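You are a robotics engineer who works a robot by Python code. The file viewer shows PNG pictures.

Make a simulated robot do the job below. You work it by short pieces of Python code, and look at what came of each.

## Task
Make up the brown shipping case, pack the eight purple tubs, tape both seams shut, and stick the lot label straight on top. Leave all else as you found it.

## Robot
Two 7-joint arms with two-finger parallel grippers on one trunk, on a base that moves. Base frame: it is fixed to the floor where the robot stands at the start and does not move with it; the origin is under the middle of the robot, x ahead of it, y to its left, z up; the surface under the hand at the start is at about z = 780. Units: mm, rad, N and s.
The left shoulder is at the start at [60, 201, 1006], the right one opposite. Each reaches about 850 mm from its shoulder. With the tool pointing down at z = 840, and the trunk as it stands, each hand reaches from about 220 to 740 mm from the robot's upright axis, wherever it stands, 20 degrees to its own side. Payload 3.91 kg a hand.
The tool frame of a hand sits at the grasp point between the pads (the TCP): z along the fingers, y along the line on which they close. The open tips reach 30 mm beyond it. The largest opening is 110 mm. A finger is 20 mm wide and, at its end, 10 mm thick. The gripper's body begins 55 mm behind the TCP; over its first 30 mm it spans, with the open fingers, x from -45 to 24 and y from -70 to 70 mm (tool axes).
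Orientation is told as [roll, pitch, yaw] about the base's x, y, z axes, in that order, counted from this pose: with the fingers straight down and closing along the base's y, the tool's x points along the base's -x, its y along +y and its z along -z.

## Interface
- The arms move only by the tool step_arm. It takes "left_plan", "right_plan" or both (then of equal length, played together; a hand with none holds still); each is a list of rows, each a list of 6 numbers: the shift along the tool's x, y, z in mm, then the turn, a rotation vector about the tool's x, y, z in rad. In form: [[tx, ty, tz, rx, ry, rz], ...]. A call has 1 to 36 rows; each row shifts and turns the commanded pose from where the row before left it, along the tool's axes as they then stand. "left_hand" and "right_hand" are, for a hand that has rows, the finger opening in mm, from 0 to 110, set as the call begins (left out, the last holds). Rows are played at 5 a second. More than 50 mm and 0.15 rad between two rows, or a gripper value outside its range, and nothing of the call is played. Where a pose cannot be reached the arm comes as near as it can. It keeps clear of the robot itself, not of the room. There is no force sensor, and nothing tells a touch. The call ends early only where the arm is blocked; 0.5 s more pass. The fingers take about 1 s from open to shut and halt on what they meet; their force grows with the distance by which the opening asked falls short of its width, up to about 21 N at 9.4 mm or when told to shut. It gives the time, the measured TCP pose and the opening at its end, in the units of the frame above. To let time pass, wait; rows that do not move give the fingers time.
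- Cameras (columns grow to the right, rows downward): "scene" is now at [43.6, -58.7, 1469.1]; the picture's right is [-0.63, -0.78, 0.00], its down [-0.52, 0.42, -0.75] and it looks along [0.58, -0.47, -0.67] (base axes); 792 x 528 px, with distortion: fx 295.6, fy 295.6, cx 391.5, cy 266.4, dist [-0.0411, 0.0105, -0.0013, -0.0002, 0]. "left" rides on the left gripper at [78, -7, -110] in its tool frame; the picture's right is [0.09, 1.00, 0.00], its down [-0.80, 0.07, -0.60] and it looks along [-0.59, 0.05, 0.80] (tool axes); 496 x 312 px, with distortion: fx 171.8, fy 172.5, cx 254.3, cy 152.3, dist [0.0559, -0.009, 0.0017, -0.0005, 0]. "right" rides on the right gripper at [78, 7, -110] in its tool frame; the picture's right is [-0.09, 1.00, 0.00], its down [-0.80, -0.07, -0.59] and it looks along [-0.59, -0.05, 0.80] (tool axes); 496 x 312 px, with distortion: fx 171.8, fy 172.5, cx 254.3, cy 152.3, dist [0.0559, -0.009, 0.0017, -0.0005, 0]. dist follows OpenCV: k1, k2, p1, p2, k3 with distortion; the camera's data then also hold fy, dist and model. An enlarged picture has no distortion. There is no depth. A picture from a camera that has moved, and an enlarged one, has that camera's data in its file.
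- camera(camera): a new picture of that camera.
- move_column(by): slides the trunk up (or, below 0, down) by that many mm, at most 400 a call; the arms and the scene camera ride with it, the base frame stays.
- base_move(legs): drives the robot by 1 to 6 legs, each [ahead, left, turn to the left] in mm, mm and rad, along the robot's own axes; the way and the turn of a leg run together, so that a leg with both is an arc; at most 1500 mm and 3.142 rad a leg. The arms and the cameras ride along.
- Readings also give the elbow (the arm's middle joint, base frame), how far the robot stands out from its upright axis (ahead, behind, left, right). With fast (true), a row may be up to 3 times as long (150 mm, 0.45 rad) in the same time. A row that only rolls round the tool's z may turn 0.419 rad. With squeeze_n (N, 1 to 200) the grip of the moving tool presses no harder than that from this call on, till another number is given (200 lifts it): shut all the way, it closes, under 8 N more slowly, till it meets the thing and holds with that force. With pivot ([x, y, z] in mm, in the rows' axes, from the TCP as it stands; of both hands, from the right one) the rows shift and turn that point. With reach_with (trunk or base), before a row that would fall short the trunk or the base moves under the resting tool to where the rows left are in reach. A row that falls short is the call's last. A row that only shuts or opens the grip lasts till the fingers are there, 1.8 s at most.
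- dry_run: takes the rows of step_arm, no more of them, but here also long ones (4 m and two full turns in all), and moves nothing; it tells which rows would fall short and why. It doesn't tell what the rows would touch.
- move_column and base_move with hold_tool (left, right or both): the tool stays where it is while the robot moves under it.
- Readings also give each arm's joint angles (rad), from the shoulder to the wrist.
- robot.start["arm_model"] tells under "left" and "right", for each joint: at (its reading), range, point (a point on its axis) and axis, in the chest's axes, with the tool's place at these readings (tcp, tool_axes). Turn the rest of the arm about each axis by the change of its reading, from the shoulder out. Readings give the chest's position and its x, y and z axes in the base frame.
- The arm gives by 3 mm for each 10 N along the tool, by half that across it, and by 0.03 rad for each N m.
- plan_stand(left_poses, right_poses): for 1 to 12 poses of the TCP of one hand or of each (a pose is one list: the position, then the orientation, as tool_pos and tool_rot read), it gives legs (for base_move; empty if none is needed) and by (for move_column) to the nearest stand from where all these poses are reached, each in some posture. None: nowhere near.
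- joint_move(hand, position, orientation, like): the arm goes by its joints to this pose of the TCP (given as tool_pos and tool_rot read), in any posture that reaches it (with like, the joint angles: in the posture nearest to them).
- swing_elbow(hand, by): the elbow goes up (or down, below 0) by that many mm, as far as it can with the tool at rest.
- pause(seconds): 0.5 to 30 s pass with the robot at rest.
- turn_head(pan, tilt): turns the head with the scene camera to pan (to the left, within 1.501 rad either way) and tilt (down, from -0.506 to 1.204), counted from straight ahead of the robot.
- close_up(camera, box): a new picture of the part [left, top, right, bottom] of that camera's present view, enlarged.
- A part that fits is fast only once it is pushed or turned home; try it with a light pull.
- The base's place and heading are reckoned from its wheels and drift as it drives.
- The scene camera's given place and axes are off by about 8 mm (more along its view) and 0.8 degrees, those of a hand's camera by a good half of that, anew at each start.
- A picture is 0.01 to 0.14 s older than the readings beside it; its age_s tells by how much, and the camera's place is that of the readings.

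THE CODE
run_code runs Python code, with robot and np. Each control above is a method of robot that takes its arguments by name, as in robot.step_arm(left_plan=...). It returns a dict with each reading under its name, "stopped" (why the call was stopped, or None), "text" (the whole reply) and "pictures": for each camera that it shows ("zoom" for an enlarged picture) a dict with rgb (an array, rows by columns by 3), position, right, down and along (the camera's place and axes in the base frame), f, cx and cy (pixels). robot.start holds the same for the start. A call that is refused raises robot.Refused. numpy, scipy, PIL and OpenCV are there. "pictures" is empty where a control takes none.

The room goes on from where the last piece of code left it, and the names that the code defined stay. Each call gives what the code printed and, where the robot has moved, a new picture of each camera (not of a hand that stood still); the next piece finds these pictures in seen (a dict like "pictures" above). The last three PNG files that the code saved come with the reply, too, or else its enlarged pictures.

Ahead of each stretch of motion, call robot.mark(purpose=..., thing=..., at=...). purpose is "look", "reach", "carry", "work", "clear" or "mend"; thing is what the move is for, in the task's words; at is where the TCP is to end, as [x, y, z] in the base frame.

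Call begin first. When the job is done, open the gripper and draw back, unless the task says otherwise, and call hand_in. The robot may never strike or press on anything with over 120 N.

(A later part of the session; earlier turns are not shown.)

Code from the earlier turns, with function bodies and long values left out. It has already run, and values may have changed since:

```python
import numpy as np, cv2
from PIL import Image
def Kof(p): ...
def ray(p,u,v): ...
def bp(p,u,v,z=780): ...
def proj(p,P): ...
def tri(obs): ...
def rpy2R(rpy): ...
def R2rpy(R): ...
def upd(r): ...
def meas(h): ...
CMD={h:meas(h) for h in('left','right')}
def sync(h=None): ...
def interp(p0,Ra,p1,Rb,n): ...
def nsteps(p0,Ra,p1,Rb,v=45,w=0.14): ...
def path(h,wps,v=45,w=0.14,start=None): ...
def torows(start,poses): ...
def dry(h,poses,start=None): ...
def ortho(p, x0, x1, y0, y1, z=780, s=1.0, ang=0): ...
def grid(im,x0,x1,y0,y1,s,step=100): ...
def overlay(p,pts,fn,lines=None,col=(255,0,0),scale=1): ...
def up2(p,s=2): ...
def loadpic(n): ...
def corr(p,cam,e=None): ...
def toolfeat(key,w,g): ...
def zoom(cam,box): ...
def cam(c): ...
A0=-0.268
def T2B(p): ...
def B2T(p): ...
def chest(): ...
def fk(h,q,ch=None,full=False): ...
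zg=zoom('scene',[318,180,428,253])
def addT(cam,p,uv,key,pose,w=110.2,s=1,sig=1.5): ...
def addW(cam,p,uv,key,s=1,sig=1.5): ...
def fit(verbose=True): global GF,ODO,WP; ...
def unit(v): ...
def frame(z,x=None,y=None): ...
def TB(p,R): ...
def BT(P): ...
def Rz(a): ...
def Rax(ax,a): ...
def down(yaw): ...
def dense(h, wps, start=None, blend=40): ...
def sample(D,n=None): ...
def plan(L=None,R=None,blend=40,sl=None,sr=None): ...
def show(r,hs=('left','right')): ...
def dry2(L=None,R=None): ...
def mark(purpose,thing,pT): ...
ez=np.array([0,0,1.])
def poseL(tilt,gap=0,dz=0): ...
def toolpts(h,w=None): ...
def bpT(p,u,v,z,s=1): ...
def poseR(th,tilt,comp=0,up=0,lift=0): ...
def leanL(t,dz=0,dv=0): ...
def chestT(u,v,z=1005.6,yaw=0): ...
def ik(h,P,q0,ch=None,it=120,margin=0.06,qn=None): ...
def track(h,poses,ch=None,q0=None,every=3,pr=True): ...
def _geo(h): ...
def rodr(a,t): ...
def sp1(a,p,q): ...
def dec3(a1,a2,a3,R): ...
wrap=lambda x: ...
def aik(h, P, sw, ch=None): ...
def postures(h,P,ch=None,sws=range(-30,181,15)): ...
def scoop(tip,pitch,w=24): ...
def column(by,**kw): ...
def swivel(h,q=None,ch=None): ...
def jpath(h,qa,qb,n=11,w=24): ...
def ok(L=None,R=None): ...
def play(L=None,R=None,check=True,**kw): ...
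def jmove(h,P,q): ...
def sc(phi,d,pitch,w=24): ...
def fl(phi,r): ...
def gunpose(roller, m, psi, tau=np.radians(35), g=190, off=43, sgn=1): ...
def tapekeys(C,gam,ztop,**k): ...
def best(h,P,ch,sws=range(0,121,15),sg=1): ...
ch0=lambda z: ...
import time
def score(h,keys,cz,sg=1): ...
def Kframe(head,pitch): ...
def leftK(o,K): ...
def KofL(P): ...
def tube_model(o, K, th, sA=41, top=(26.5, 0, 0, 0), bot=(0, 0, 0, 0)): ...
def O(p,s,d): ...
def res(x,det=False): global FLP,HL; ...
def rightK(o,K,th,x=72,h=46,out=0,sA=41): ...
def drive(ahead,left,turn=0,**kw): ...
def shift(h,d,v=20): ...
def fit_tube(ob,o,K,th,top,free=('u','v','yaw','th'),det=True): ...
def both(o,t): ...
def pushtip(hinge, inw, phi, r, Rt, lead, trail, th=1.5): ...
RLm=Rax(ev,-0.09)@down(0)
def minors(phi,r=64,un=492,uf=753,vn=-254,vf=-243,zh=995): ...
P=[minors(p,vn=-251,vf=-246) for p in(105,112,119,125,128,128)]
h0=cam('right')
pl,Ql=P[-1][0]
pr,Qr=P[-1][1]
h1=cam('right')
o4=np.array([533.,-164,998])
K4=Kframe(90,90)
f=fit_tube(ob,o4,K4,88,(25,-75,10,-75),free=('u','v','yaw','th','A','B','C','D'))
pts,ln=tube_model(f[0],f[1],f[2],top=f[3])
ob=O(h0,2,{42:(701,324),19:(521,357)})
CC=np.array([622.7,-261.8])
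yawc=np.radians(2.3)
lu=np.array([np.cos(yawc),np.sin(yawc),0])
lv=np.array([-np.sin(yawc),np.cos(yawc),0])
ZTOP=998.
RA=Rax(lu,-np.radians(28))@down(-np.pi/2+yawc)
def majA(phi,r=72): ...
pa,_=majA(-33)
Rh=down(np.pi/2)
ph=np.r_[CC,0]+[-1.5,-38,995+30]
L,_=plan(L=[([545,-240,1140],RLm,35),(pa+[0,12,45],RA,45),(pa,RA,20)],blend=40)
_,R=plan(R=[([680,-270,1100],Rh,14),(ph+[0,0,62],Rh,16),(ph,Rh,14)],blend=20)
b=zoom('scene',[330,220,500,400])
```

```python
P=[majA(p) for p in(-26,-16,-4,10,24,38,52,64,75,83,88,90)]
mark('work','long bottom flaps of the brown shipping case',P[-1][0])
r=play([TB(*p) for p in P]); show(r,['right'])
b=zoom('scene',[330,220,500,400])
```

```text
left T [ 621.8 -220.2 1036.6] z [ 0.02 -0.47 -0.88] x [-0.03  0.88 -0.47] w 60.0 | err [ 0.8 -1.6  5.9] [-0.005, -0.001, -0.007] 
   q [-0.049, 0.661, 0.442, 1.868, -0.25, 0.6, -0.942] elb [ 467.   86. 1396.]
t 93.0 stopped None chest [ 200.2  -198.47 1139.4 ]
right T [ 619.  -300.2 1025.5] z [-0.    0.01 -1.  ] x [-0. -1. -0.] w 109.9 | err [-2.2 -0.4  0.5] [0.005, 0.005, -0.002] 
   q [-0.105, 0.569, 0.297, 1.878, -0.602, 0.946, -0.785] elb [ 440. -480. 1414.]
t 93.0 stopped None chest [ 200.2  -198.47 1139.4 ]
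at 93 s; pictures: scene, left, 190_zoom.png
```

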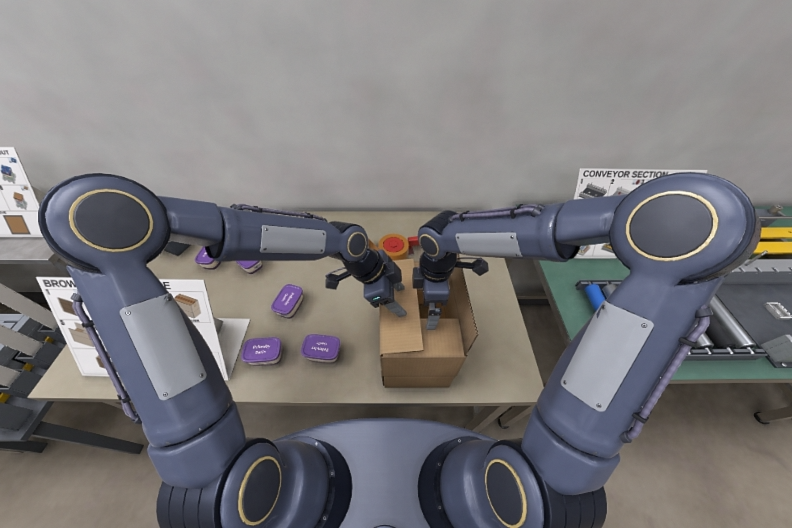

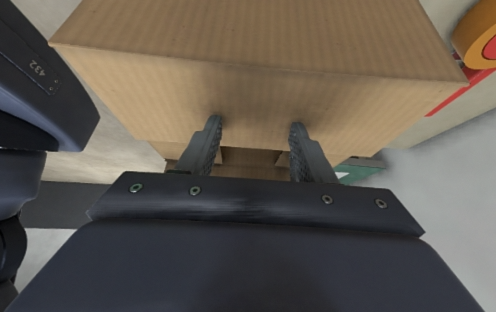

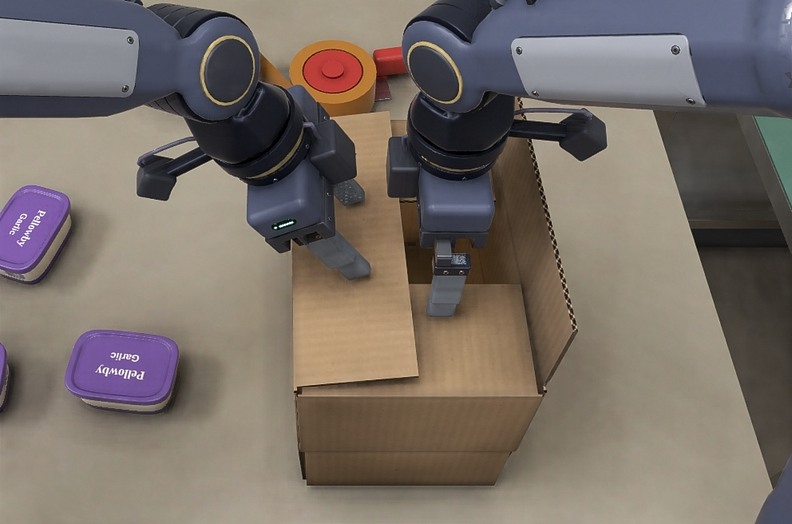

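```python
b=zoom('scene',[372,335,472,395]); Image.fromarray(b['rgb']).save('g1.png')
hl=zoom('left',[30,20,490,190]); Image.fromarray(up2(hl)).save('g2.png')
hr=cam('right'); Image.fromarray(up2(hr)).save('g3.png')
```

```text
at 93 s; pictures: g1.png, g2.png, g3.png
```

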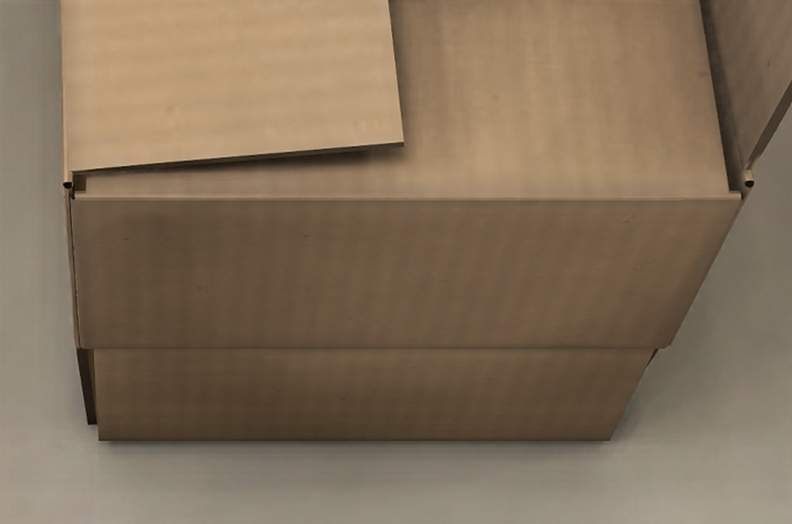

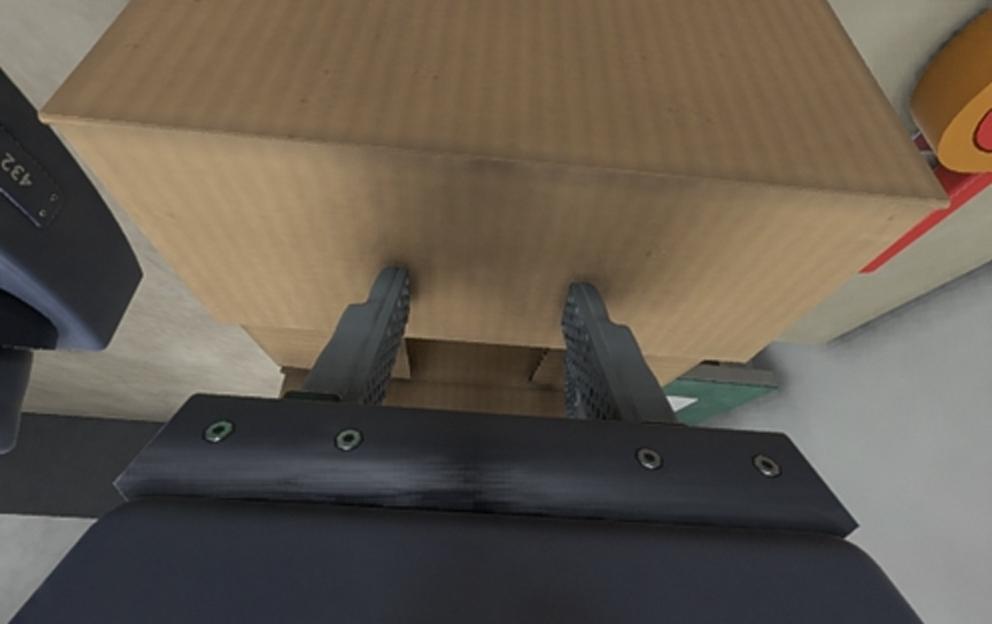

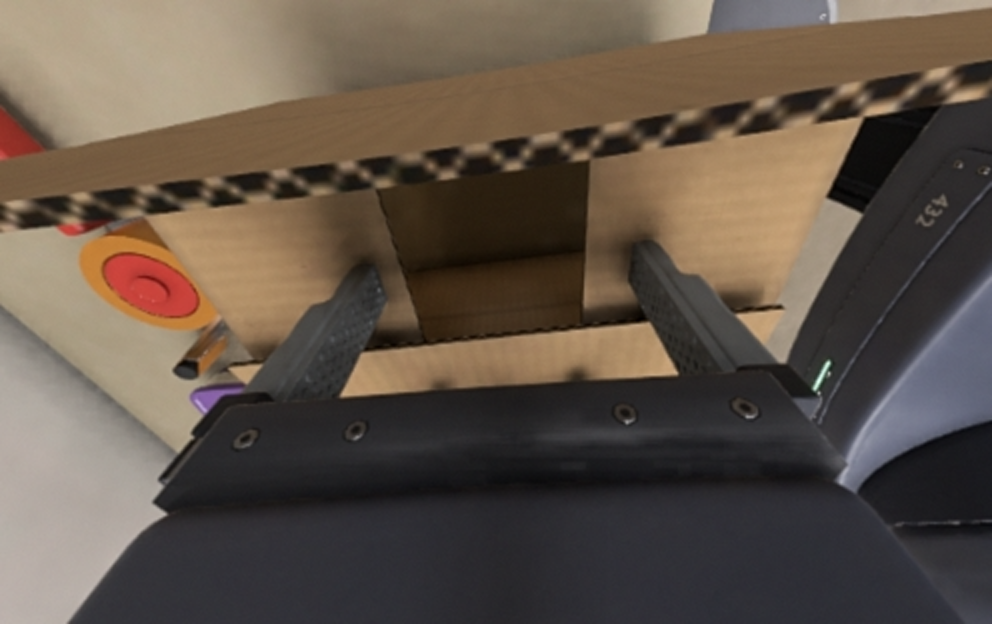

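```python
CC=np.array([622.7,-270.])
RC=Rax(lu,np.radians(28))@down(np.pi/2+yawc); print(RC[:,2],RC[:,0])
def majC(phi,r=76): return pushtip(np.r_[CC,ZTOP+1]-lv*90,lv,phi,r,RC,[-10,0,30],[10,0,30])
pc,_=majC(-16)
p0,Q0=BT(CMD['right'])
_,R=plan(R=[(p0+[0,0,112],Q0,35),(pc+[0,-10,50],RC,40),(pc,RC,20)],blend=25)
L,_=plan(L=[shift('left',[0,-1,-4],2)])
mark('reach','long bottom flaps of the brown shipping case',pc)
print([BT(x)[0].round().tolist() for x in R])
r=play(L,R,rw=60)
b=zoom('scene',[372,335,472,395]); Image.fromarray(b['rgb']).save('g1.png')
b=zoom('scene',[330,220,500,400]); Image.fromarray(b['rgb']).save('g2.png')
```

```text
[-0.02  0.47 -0.88] [ 0.04 -0.88 -0.47]
[[621.0, -300.0, 1057.0], [621.0, -300.0, 1089.0], [621.0, -301.0, 1121.0], [622.0, -318.0, 1138.0], [624.0, -345.0, 1140.0], [626.0, -372.0, 1141.0], [627.0, -399.0, 1142.0], [628.0, -411.0, 1130.0], [628.0, -409.0, 1111.0], [628.0, -405.0, 1093.0]]
left T [ 622.9 -220.9 1029.5] z [ 0.01 -0.47 -0.88] x [-0.03  0.88 -0.47] w 60.2 | err [ 2.  -1.3  2.8] [-0.001, 0.001, -0.007] 
   q [-0.052, 0.67, 0.433, 1.873, -0.257, 0.588, -0.939] elb [ 470.   83. 1391.]
right T [ 628.1 -405.8 1093.6] z [-0.02  0.47 -0.88] x [ 0.03 -0.88 -0.47] w 59.6 | err [-0.1 -0.6  0.2] [0.004, -0.001, -0.002] 
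   q [0.41, 0.332, 0.346, 1.791, 0.035, 1.066, -1.703] elb [ 361. -551. 1426.]
t 96.0 stopped None chest [ 202.08 -198.89 1140.2 ]
at 96 s; pictures: scene, right, left, g1.png, g2.png
```

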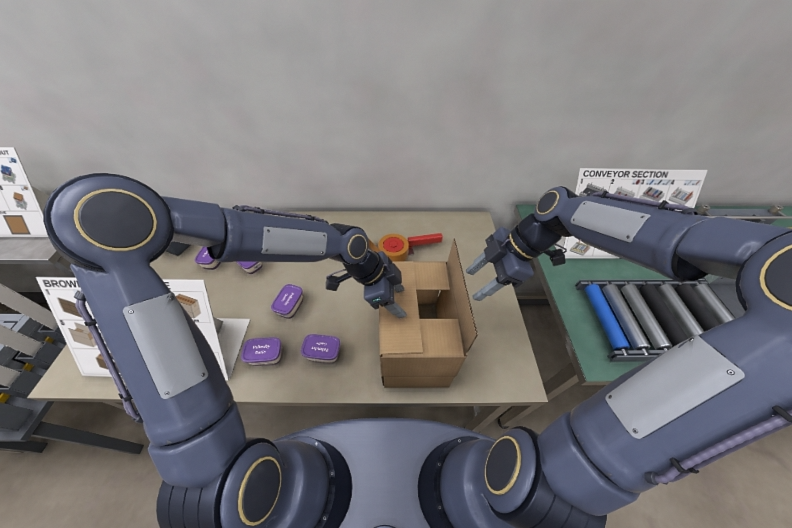

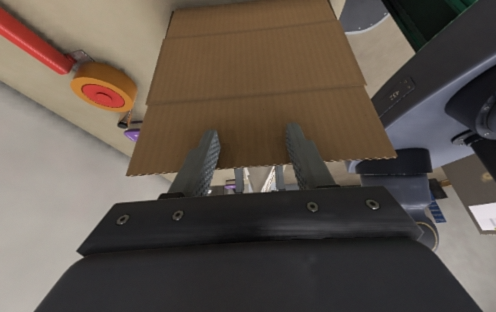

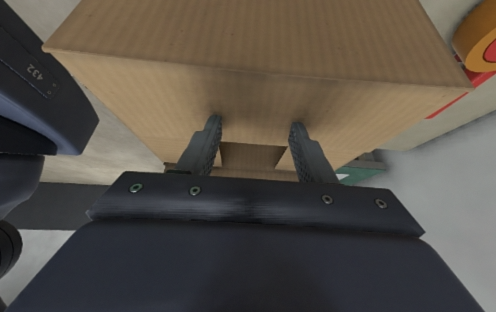

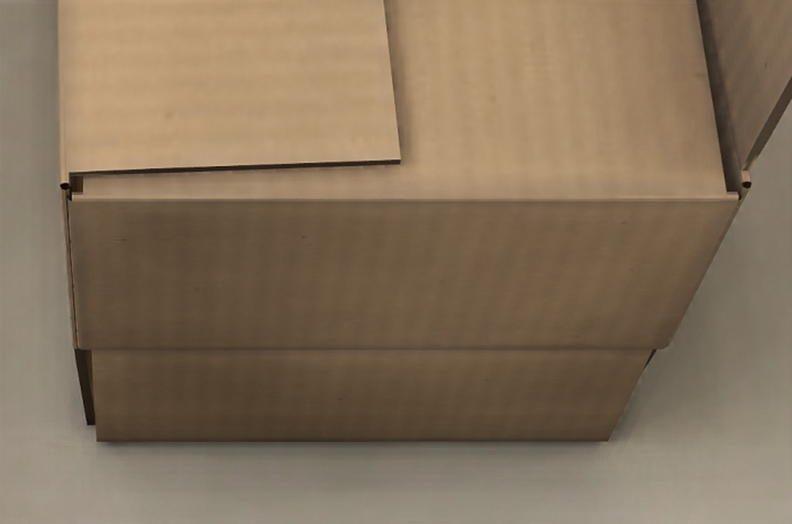

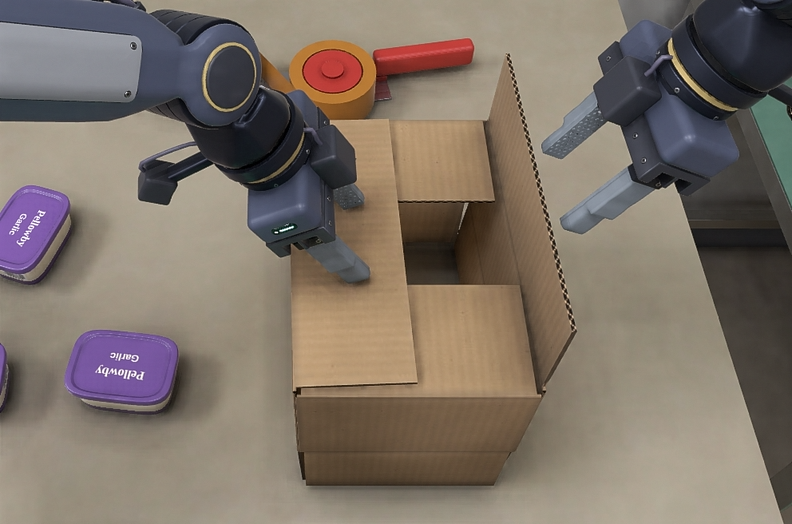

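```python
P=[majC(p) for p in(-8,2,14,27,40,53,65,75,83,88,91,93)]
P=[(p+lu*5*min(1,i/7),Q) for i,(p,Q) in enumerate(P)]
mark('work','long bottom flaps of the brown shipping case',P[-1][0])
r=play(None,[TB(*p) for p in P]); show(r,['left'])
b=zoom('scene',[372,335,472,395]); Image.fromarray(b['rgb']).save('g1.png')
b=zoom('scene',[330,220,500,400]); Image.fromarray(b['rgb']).save('g2.png')
```

```text
right T [ 629.5 -308.6 1030.9] z [-0.02  0.47 -0.88] x [ 0.04 -0.88 -0.47] w 59.7 | err [0.2 0.4 2.1] [0.003, 0.0, 0.0] 
   q [0.22, 0.517, 0.353, 1.897, -0.042, 0.759, -1.485] elb [ 423. -533. 1404.]
t 98.8 stopped None chest [ 201.71 -198.68 1140.2 ]
left T [ 620.6 -220.3 1029. ] z [ 0.01 -0.47 -0.88] x [-0.03  0.88 -0.47] w 60.4 | err [-0.4 -0.7  2.3] [0.002, 0.002, -0.005] 
   q [-0.054, 0.67, 0.431, 1.873, -0.258, 0.59, -0.937] elb [ 466.   85. 1394.]
t 98.8 stopped None chest [ 201.71 -198.68 1140.2 ]
at 99 s; pictures: scene, right, g1.png, g2.png
```

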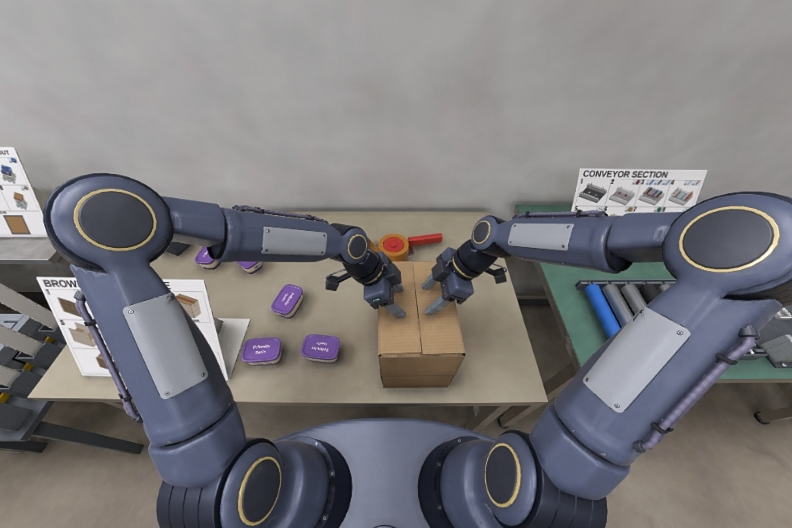

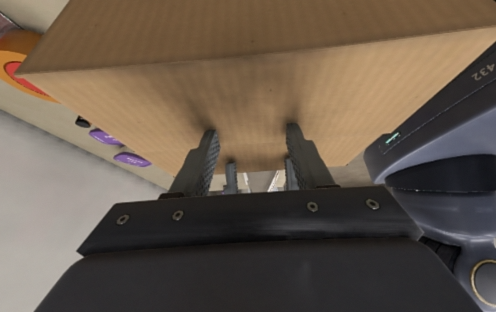

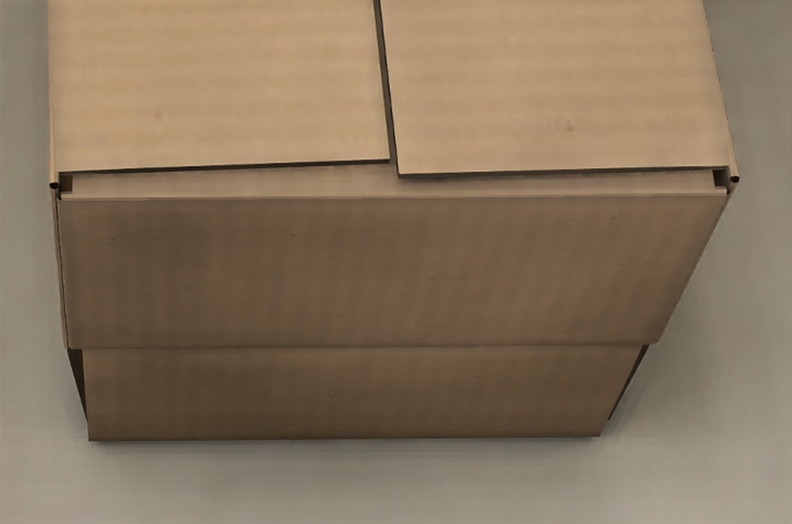

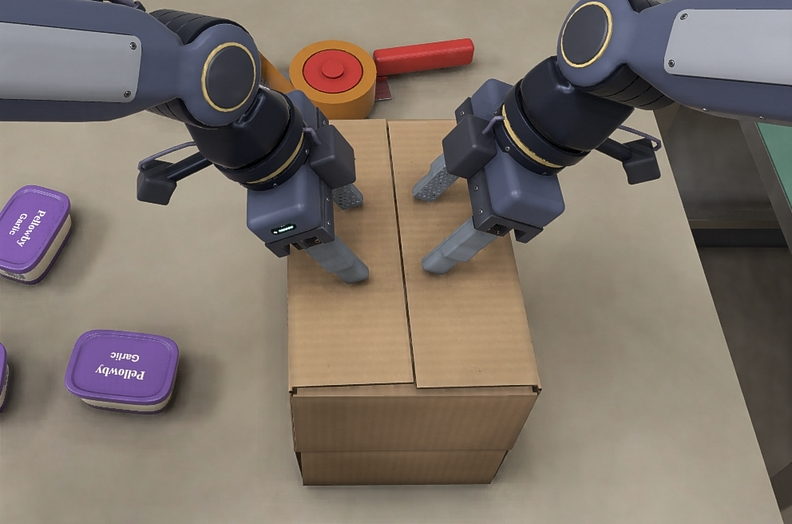

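```python
zg2=zoom('scene',[355,215,455,275])
def ptsview(p,fn,s=2):
    im=up2(p,s); Image.fromarray(im).save(fn)
ptsview(zg2,'g1.png')
zg=corr(zg['raw'],'scene')
a=ortho(zg,880,1060,-420,-70,z=835,s=4,ang=A0); Image.fromarray(grid(a,880,1060,-420,-70,4,20)).save('g2.png')
a=ortho(zg,880,1060,-420,-70,z=824,s=4,ang=A0); Image.fromarray(grid(a,880,1060,-420,-70,4,20)).save('g3.png')
```

```text
at 99 s; pictures: g1.png, g2.png, g3.png
```

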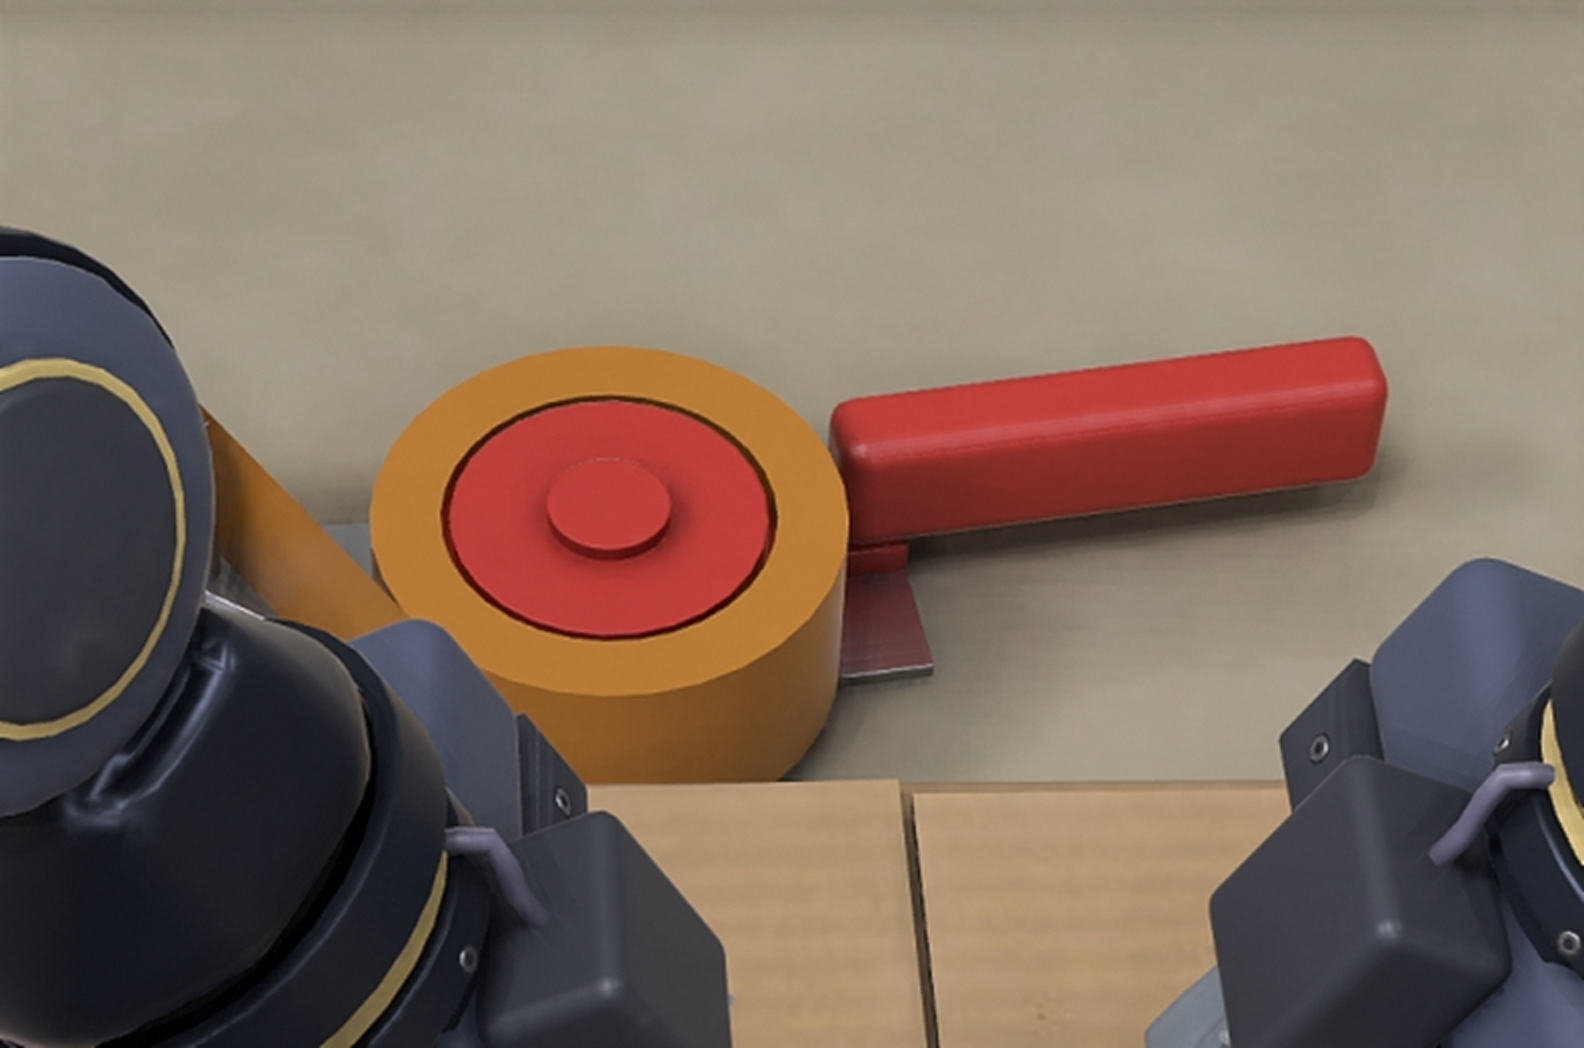

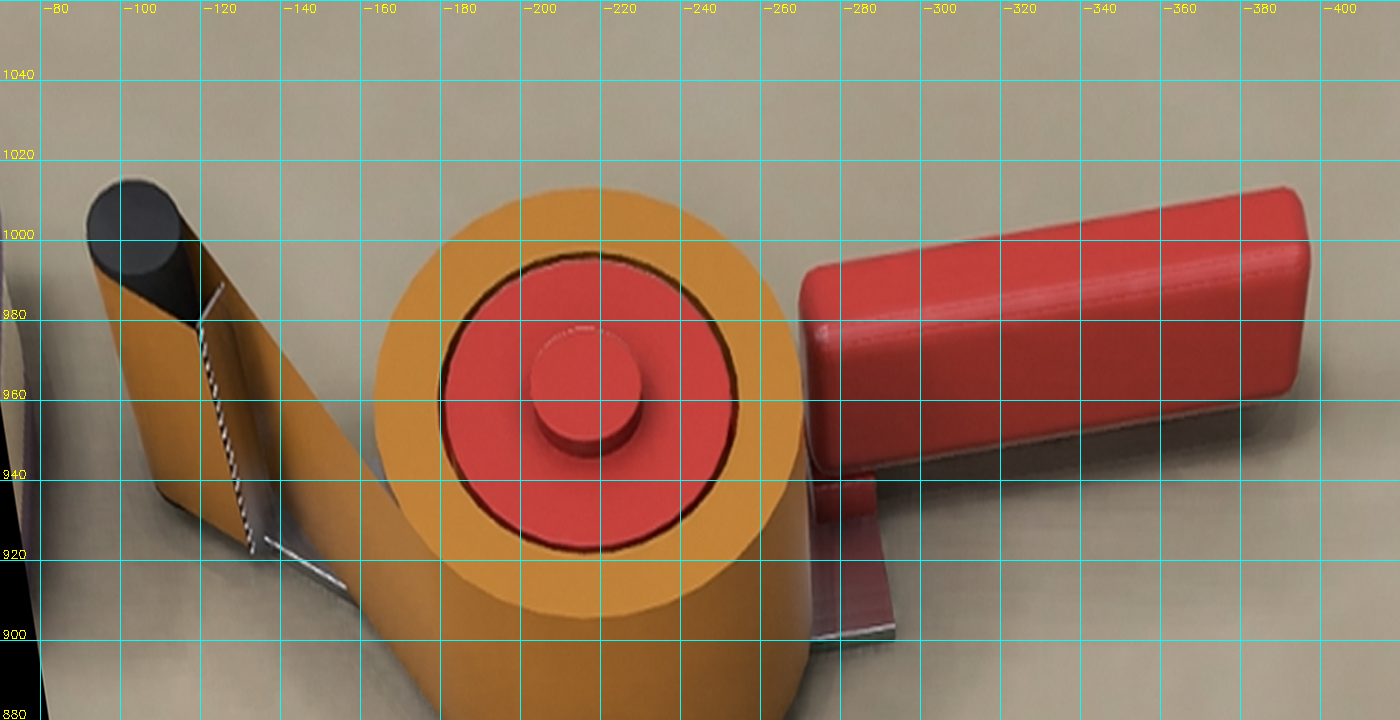

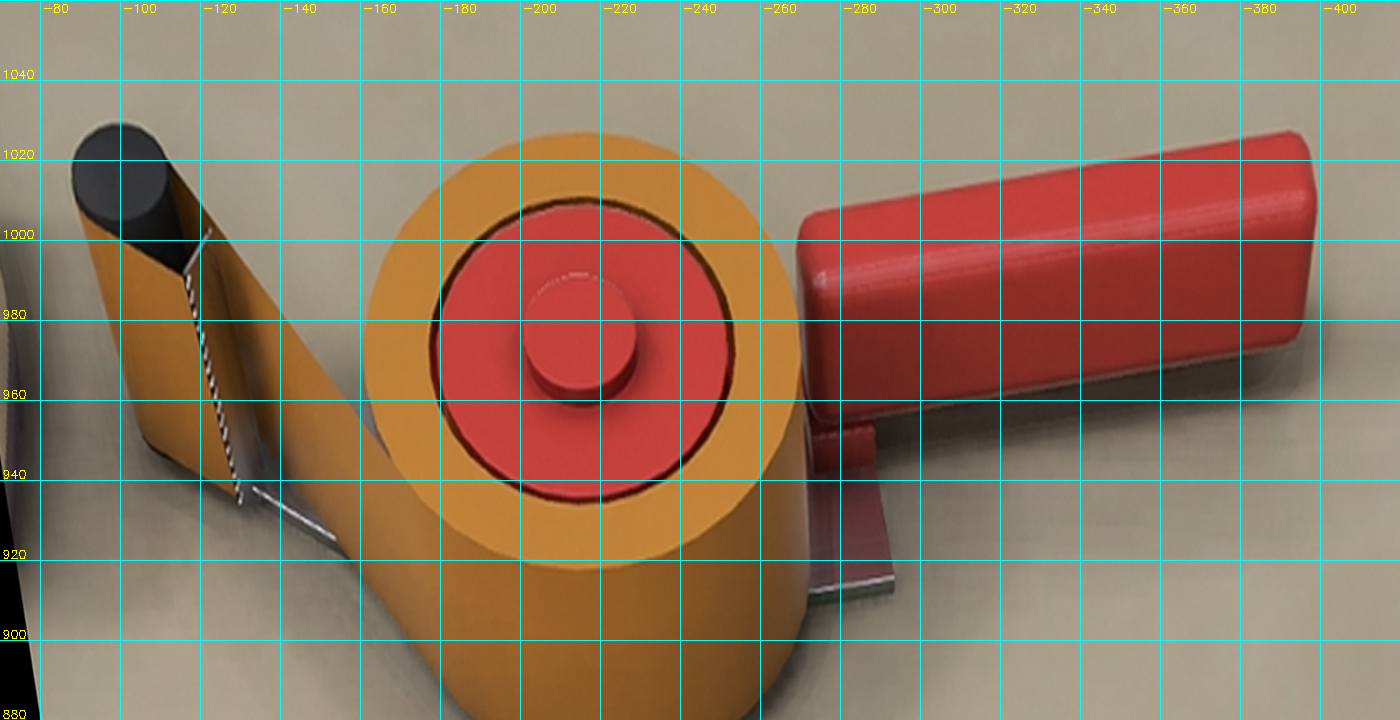

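```python
GH,GB,GN=190.,36.6,7.
def gunR(m,psi):
    m=unit(m); psi=np.radians(psi); hd=np.sin(psi)*m+np.cos(psi)*ez; b=-np.cos(psi)*m+np.sin(psi)*ez
    return np.stack([-hd,b,np.cross(-hd,b)],1)   # columns a,b,n
def grasp(tau,sgn): 
    t=np.radians(tau); return np.array([-GH,GB,GN]),frame([np.sin(t),0,-np.cos(t)],y=[0,sgn,0])
def gtcp(roller,G,gr): return np.array(roller,float)+G@gr[0],G@gr[1]
def keysT(C,m,ztop,gr):
    m=unit(m); C=np.r_[C,ztop]
    S=[(C-m*160-ez*45,-20),(C-m*143-ez*45,-20),(C-m*135+ez*12,-10),(C-m*40+ez*12,0)]
    E=[(C-m*40+ez*12,0),(C+m*132+ez*12,20),(C+m*143-ez*25,48),(C+m*143-ez*70,56),(C+m*155-ez*70,30)]
    return [[TB(*gtcp(p,gunR(m,ps),gr)) for p,ps in X] for X in(S,E)]
def score2(h,keys,ch,sg=1,sws=range(0,121,30)):
    ms=[]
    for P in keys:
        b=best(h,P,ch,sws=sws,sg=sg)
        if b[0]<0: return -1
        w=ch[1].T@(b[3]-ch[0])
        if w[0]<250 and abs(w[1])<360: return -1
        ms.append(b[0])
    return min(ms)
t=time.time()
hold=[TB([600,-205,1025],Rax(lu,-0.5)@down(0))]
for tau in(30,45):
    S,E=keysT([622,-266],-lu,1000,grasp(tau,1)); rs=[];re=[];rb=[]
    for ub in(-50,30,110,200,280):
      for vb in(-300,-200,-100,0,100):
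        for yw in(-0.7,-0.35,0,0.35):
          for cz in(1000,1140):
            ch=chestT(ub,vb,cz,yw); sh=score2('left',hold,ch,sws=(20,))
            if sh<0.1: continue
            a=score2('right',S[::-1][::3],ch); b=score2('right',[E[i] for i in(3,0,1,4)],ch)
            k=(ub,vb,yw,cz)
            if a>0: rs.append((round(float(a),2),k))
            if b>0: re.append((round(float(b),2),k))
            if min(a,b)>0: rb.append((round(float(min(a,b)),2),k))
    print(tau,'start',sorted(rs,reverse=True)[:12],'\n end',sorted(re,reverse=True)[:12],'\n both',sorted(rb,reverse=True)[:8])
print(time.time()-t)
```

```text
30 start [(0.66, (280, -200, 0.35, 1140)), (0.63, (280, -300, 0.35, 1140)), (0.62, (280, -300, 0.35, 1000)), (0.51, (280, -200, 0, 1140)), (0.51, (280, -300, 0, 1140)), (0.47, (280, -100, 0.35, 1140)), (0.47, (280, -200, 0.35, 1000)), (0.45, (200, -300, 0.35, 1140)), (0.43, (200, -200, 0.35, 1140)), (0.35, (280, -100, 0, 1140)), (0.32, (280, -300, 0, 1000)), (0.3, (280, -200, 0, 1000))] 
 end [(0.35, (200, 0, 0, 1140)), (0.33, (200, 0, -0.35, 1140)), (0.32, (280, 0, -0.35, 1140)), (0.3, (280, 0, -0.7, 1140)), (0.25, (110, 0, 0, 1140)), (0.23, (200, -100, -0.7, 1140)), (0.22, (30, -100, 0.35, 1140)), (0.19, (280, 100, -0.35, 1140)), (0.17, (280, 0, -0.35, 1000)), (0.17, (110, -100, 0, 1000)), (0.16, (200, 0, 0, 1000)), (0.16, (110, 0, 0.35, 1140))] 
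 both [(0.15, (200, -100, 0.35, 1140)), (0.05, (280, 0, 0, 1140))]
45 start [(0.68, (280, -300, 0.35, 1140)), (0.56, (280, -200, 0.35, 1140)), (0.39, (280, -200, 0, 1140)), (0.39, (280, -300, 0.35, 1000)), (0.38, (280, -100, 0.35, 1140)), (0.38, (280, -300, 0, 1140)), (0.32, (200, -300, 0.35, 1140)), (0.28, (200, -200, 0.35, 1140)), (0.26, (280, -200, 0.35, 1000)), (0.23, (280, -100, 0, 1140)), (0.15, (280, 0, 0.35, 1140)), (0.07, (280, -100, 0.35, 1000))] 
 end [(0.28, (280, 0, -0.7, 1140)), (0.25, (200, 0, 0, 1140)), (0.25, (110, 0, 0, 1140)), (0.23, (280, 100, -0.35, 1140)), (0.23, (280, 0, -0.35, 1140)), (0.23, (200, 0, -0.35, 1140)), (0.2, (200, 0, 0.35, 1140)), (0.19, (280, 0, 0, 1140)), (0.19, (200, 100, 0, 1140)), (0.12, (280, 0, -0.35, 1000)), (0.1, (110, 0, 0.35, 1140)), (0.09, (280, 0, 0.35, 1140))] 
 both [(0.09, (280, 0, 0.35, 1140))]
10.477152824401855
at 99 s; pictures: none, as the robot has not moved
```

```python
def keys3(C,m,ztop,gr,p0=-5,pe=52):
    m=unit(m); C=np.r_[C,ztop]
    X=[(C-m*160-ez*45,p0),(C-m*143-ez*45,p0),(C-m*135+ez*12,p0),(C-m*40+ez*12,0),(C+m*132+ez*12,10),(C+m*143-ez*25,pe-4),(C+m*143-ez*70,pe),(C+m*155-ez*70,30)]
    return [TB(*gtcp(p,gunR(m,ps),gr)) for p,ps in X]
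for tau in(35,45):
  for sgn in(1,-1):
    Kk=keys3([622,-266],-lu,1000,grasp(tau,sgn)); rr=[]
    for ub in(200,245,290):
      for vb in(-100,-50,0,50):
        for yw in(-0.5,-0.25,0,0.25):
            ch=chestT(ub,vb,1140,yw); a=score2('right',[Kk[i] for i in(0,6,5,4,7)],ch,sws=range(0,121,20))
            if a>0: rr.append((round(float(a),2),ub,vb,yw))
    print(tau,sgn,sorted(rr,reverse=True)[:8])
Kk=keys3([622,-266],-lu,1000,grasp(45,1))
for i in(0,4,6): print(i); postures('right',Kk[i],chestT(280,0,1140,0),sws=range(-20,121,20))
```

```text
35 1 [(0.3, 245, 0, 0), (0.29, 290, 0, 0), (0.29, 290, 0, -0.25), (0.27, 245, 0, 0.25), (0.25, 290, 50, 0), (0.24, 245, -50, 0.25), (0.24, 200, 0, 0.25), (0.23, 200, -50, 0.25)]
35 -1 [(0.29, 290, 0, 0), (0.27, 245, 0, 0.25), (0.26, 290, 0, -0.25), (0.25, 290, 50, 0), (0.24, 245, -50, 0.25), (0.22, 245, 50, 0.25), (0.21, 200, 0, 0.25), (0.21, 200, -50, 0.25)]
45 1 [(0.34, 245, 0, 0.25), (0.31, 290, 50, 0), (0.29, 290, 0, 0), (0.27, 245, 0, 0), (0.26, 245, 50, 0.25), (0.26, 200, 0, 0.25), (0.24, 290, 0, -0.25), (0.23, 290, 50, 0.25)]
45 -1 [(0.31, 245, 0, 0.25), (0.29, 290, 50, 0), (0.29, 290, 0, 0), (0.26, 245, 50, 0.25), (0.23, 290, 50, 0.25), (0.22, 290, 0, 0.25), (0.22, 290, 0, -0.25), (0.21, 245, -50, 0.25)]
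0
  sw -20 [-0.11  0.87 -0.9   0.98 -2.18 -1.85 -2.11] mg 0.15 elb [ 595. -248. 1355.]
  sw -20 [-0.11  0.87 -0.9   0.98  0.96  1.85  1.03] mg 0.15 elb [ 595. -248. 1355.]
  sw 0 [ 0.06  0.77 -0.47  0.98 -2.46 -1.73 -1.99] mg 0.28 elb [ 574. -296. 1364.]
  sw 0 [ 0.06  0.77 -0.47  0.98  0.68  1.73  1.15] mg 0.28 elb [ 574. -296. 1364.]
  sw 20 [ 0.28  0.74  0.    0.98 -2.75 -1.64 -1.85] mg 0.11 elb [ 556. -345. 1355.]
  sw 20 [0.28 0.74 0.   0.98 0.39 1.64 1.3 ] mg 0.36 elb [ 556. -345. 1355.]
  sw 40 [0.5  0.77 0.48 0.98 0.09 1.6  1.46] mg 0.40 elb [ 545. -390. 1330.]
  sw 60 [ 0.67  0.87  0.9   0.98 -0.21  1.61  1.63] mg 0.39 elb [ 542. -425. 1290.]
  sw 80 [ 0.76  1.01  1.27  0.98  2.64 -1.67 -1.35] mg 0.22 elb [ 547. -446. 1242.]
  sw 80 [ 0.76  1.01  1.27  0.98 -0.5   1.67  1.79] mg 0.34 elb [ 547. -446. 1242.]
  sw 100 [ 0.78  1.17  1.59  0.98  2.36 -1.77 -1.21] mg 0.23 elb [ 559. -451. 1191.]
  sw 100 [ 0.78  1.17  1.59  0.98 -0.78  1.77  1.93] mg 0.23 elb [ 559. -451. 1191.]
  sw 120 [ 0.75  1.32  1.89  0.98  2.08 -1.91 -1.11] mg 0.10 elb [ 578. -439. 1143.]
  sw 120 [ 0.75  1.32  1.89  0.98 -1.06  1.91  2.03] mg 0.10 elb [ 578. -439. 1143.]
4
  sw -20 [-1.15  0.57 -2.42  2.07  0.55  1.95  0.1 ] mg 0.06 elb [ 414. -141. 1465.]
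  sw -20 [ 2.   -0.57  0.72  2.07  0.55  1.95  0.1 ] mg 0.06 elb [ 414. -141. 1465.]
  sw 0 [ 1.49 -0.41  0.47  2.07 -2.66 -1.79 -2.76] mg 0.20 elb [ 327. -181. 1478.]
  sw 0 [ 1.49 -0.41  0.47  2.07  0.48  1.79  0.38] mg 0.21 elb [ 327. -181. 1478.]
  sw 20 [ 0.71 -0.35 -0.06  2.07 -2.78 -1.66 -2.48] mg 0.09 elb [ 251. -240. 1465.]
  sw 20 [ 0.71 -0.35 -0.06  2.07  0.36  1.66  0.67] mg 0.34 elb [ 251. -240. 1465.]
  sw 40 [-0.03 -0.44 -0.55  2.07  0.22  1.57  0.96] mg 0.43 elb [ 195. -309. 1427.]
  sw 60 [-0.48 -0.61 -0.75  2.07  0.05  1.53  1.27] mg 0.48 elb [ 166. -380. 1369.]
  sw 80 [-0.8  -0.81 -0.79  2.07 -0.12  1.54  1.58] mg 0.47 elb [ 167. -446. 1298.]
  sw 100 [ 2.08  1.01  2.39  2.07 -0.28  1.6   1.89] mg 0.17 elb [ 198. -497. 1222.]
  sw 100 [-1.06 -1.01 -0.75  2.07 -0.28  1.6   1.89] mg 0.41 elb [ 198. -497. 1222.]
  sw 120 [ 1.84  1.2   2.48  2.07  2.73 -1.71 -0.96] mg 0.08 elb [ 256. -528. 1151.]
  sw 120 [ 1.84  1.2   2.48  2.07 -0.41  1.71  2.18] mg 0.08 elb [ 256. -528. 1151.]
  sw 120 [-1.3  -1.2  -0.66  2.07  2.73 -1.71 -0.96] mg 0.13 elb [ 256. -528. 1151.]
  sw 120 [-1.3  -1.2  -0.66  2.07 -0.41  1.71  2.18] mg 0.27 elb [ 256. -528. 1151.]
6
  sw -20 [ 0.84  0.2  -1.25  2.35 -2.81 -1.6   1.85] mg 0.05 elb [ 383. -361. 1435.]
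  sw -20 [ 0.84  0.2  -1.25  2.35  0.33  1.6  -1.29] mg 0.31 elb [ 383. -361. 1435.]
  sw 0 [-0.13 -0.15 -2.06  2.35  0.22  1.51 -0.97] mg 0.31 elb [ 290. -321. 1453.]
  sw 20 [ 0.15 -0.44 -1.62  2.35  0.08  1.46 -0.64] mg 0.31 elb [ 195. -284. 1435.]
  sw 40 [ 0.14 -0.75 -1.47  2.35 -0.06  1.45 -0.31] mg 0.31 elb [ 110. -255. 1383.]
  sw 60 [ 0.07 -1.05 -1.34  2.35 -0.2   1.5   0.02] mg 0.31 elb [  45. -237. 1304.]
  sw 80 [-0.02 -1.35 -1.21  2.35  2.83 -1.58 -2.79] mg 0.03 elb [   9. -233. 1208.]
  sw 80 [-0.02 -1.35 -1.21  2.35 -0.31  1.58  0.35] mg 0.12 elb [   9. -233. 1208.]
at 99 s; pictures: none, as the robot has not moved
```

```python
import glob
fs=sorted(glob.glob('pics/*_right.png'))+sorted(glob.glob('pics/*_left.png')); print([f[5:-4] for f in fs][-200:])
cl=cam('left'); cr=cam('right')
Image.fromarray(np.hstack([up2(cl),up2(cr)])).save('g1.png')
```

```text
['000_right', '001_right', '005_right', '009_right', '030_right', '039_right', '043_right', '048_right', '053_right', '060_right', '065_right', '069_right', '077_right', '080_right', '083_right', '088_right', '092_right', '096_right', '100_right', '103_right', '110_right', '114_right', '116_right', '119_right', '127_right', '133_right', '138_right', '144_right', '149_right', '155_right', '162_right', '166_right', '175_right', '178_right', '182_right', '183_right', '187_right', '191_right', '194_right', '199_right', '204_right', '000_left', '001_left', '005_left', '009_left', '030_left', '039_left', '043_left', '048_left', '053_left', '060_left', '065_left', '069_left', '077_left', '080_left', '083_left', '088_left', '092_left', '096_left', '100_left', '110_left', '114_left', '116_left', '119_left', '127_left', '133_left', '138_left', '144_left', '149_left', '155_left', '162_left', '166_left', '175_left',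 '183_left', '187_left', '191_left', '199_left', '204_left']
at 99 s; pictures: g1.png
```

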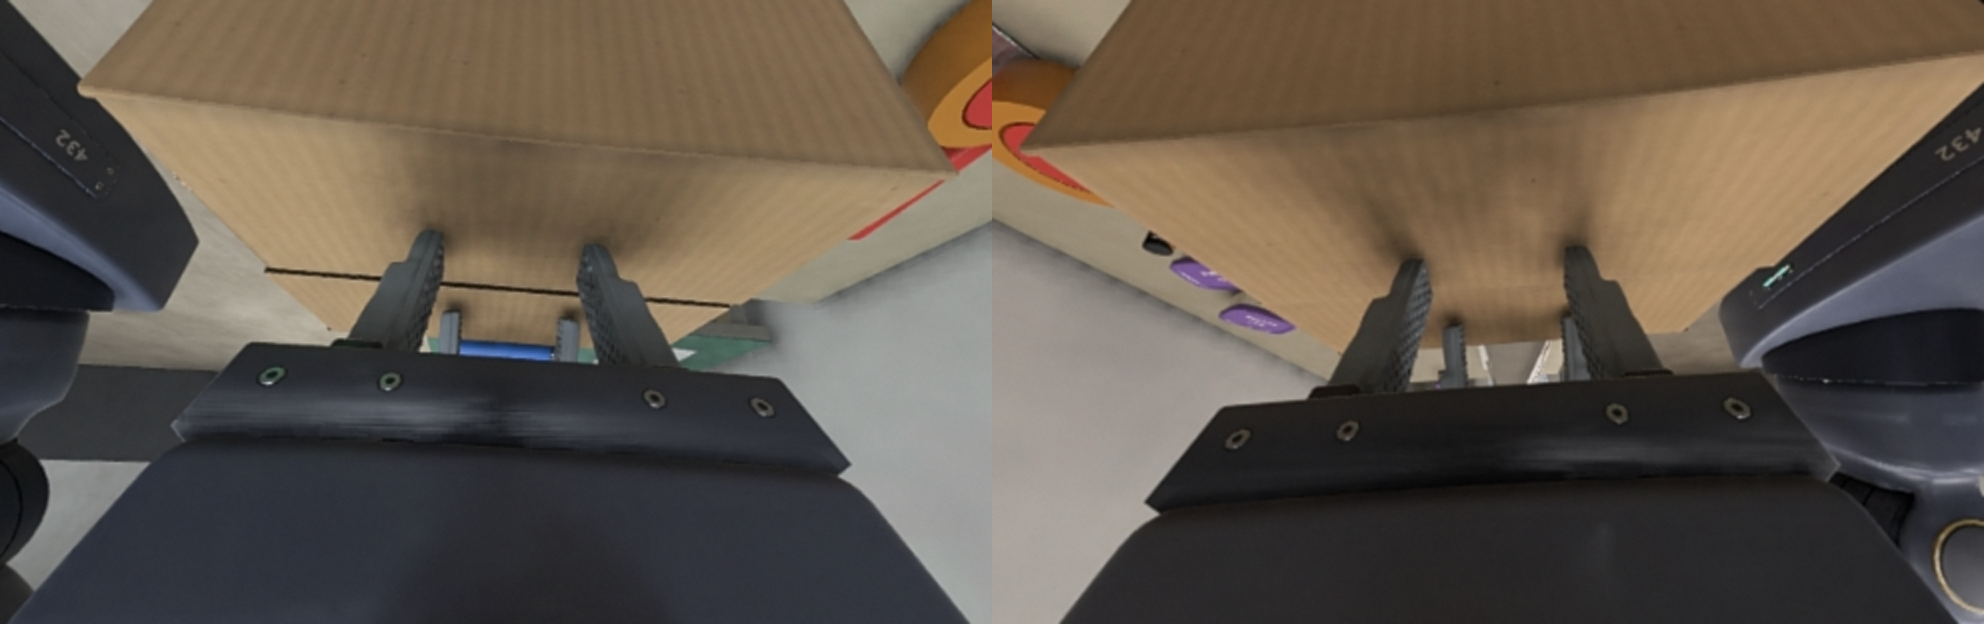

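```python
p194=corr(loadpic('194_right'),'right'); p191=corr(loadpic('183_left'),'left')
Image.fromarray(np.hstack([up2(p191),up2(p194)])).save('g1.png')
def toR(P): c,C=chest(); return C.T@(P-np.r_[c[:2],0])
h=lambda x:(x+.5)/2-.5
X,e=tri([(cl,h(70),h(146)),(cr,h(1960-992),h(137))]); print('432 plate',toR(X),e)
```

```text
432 plate [173.04 -79.94 930.72] [np.float64(2.8193956876079387), np.float64(2.819395687607982)]
at 99 s; pictures: g1.png
```

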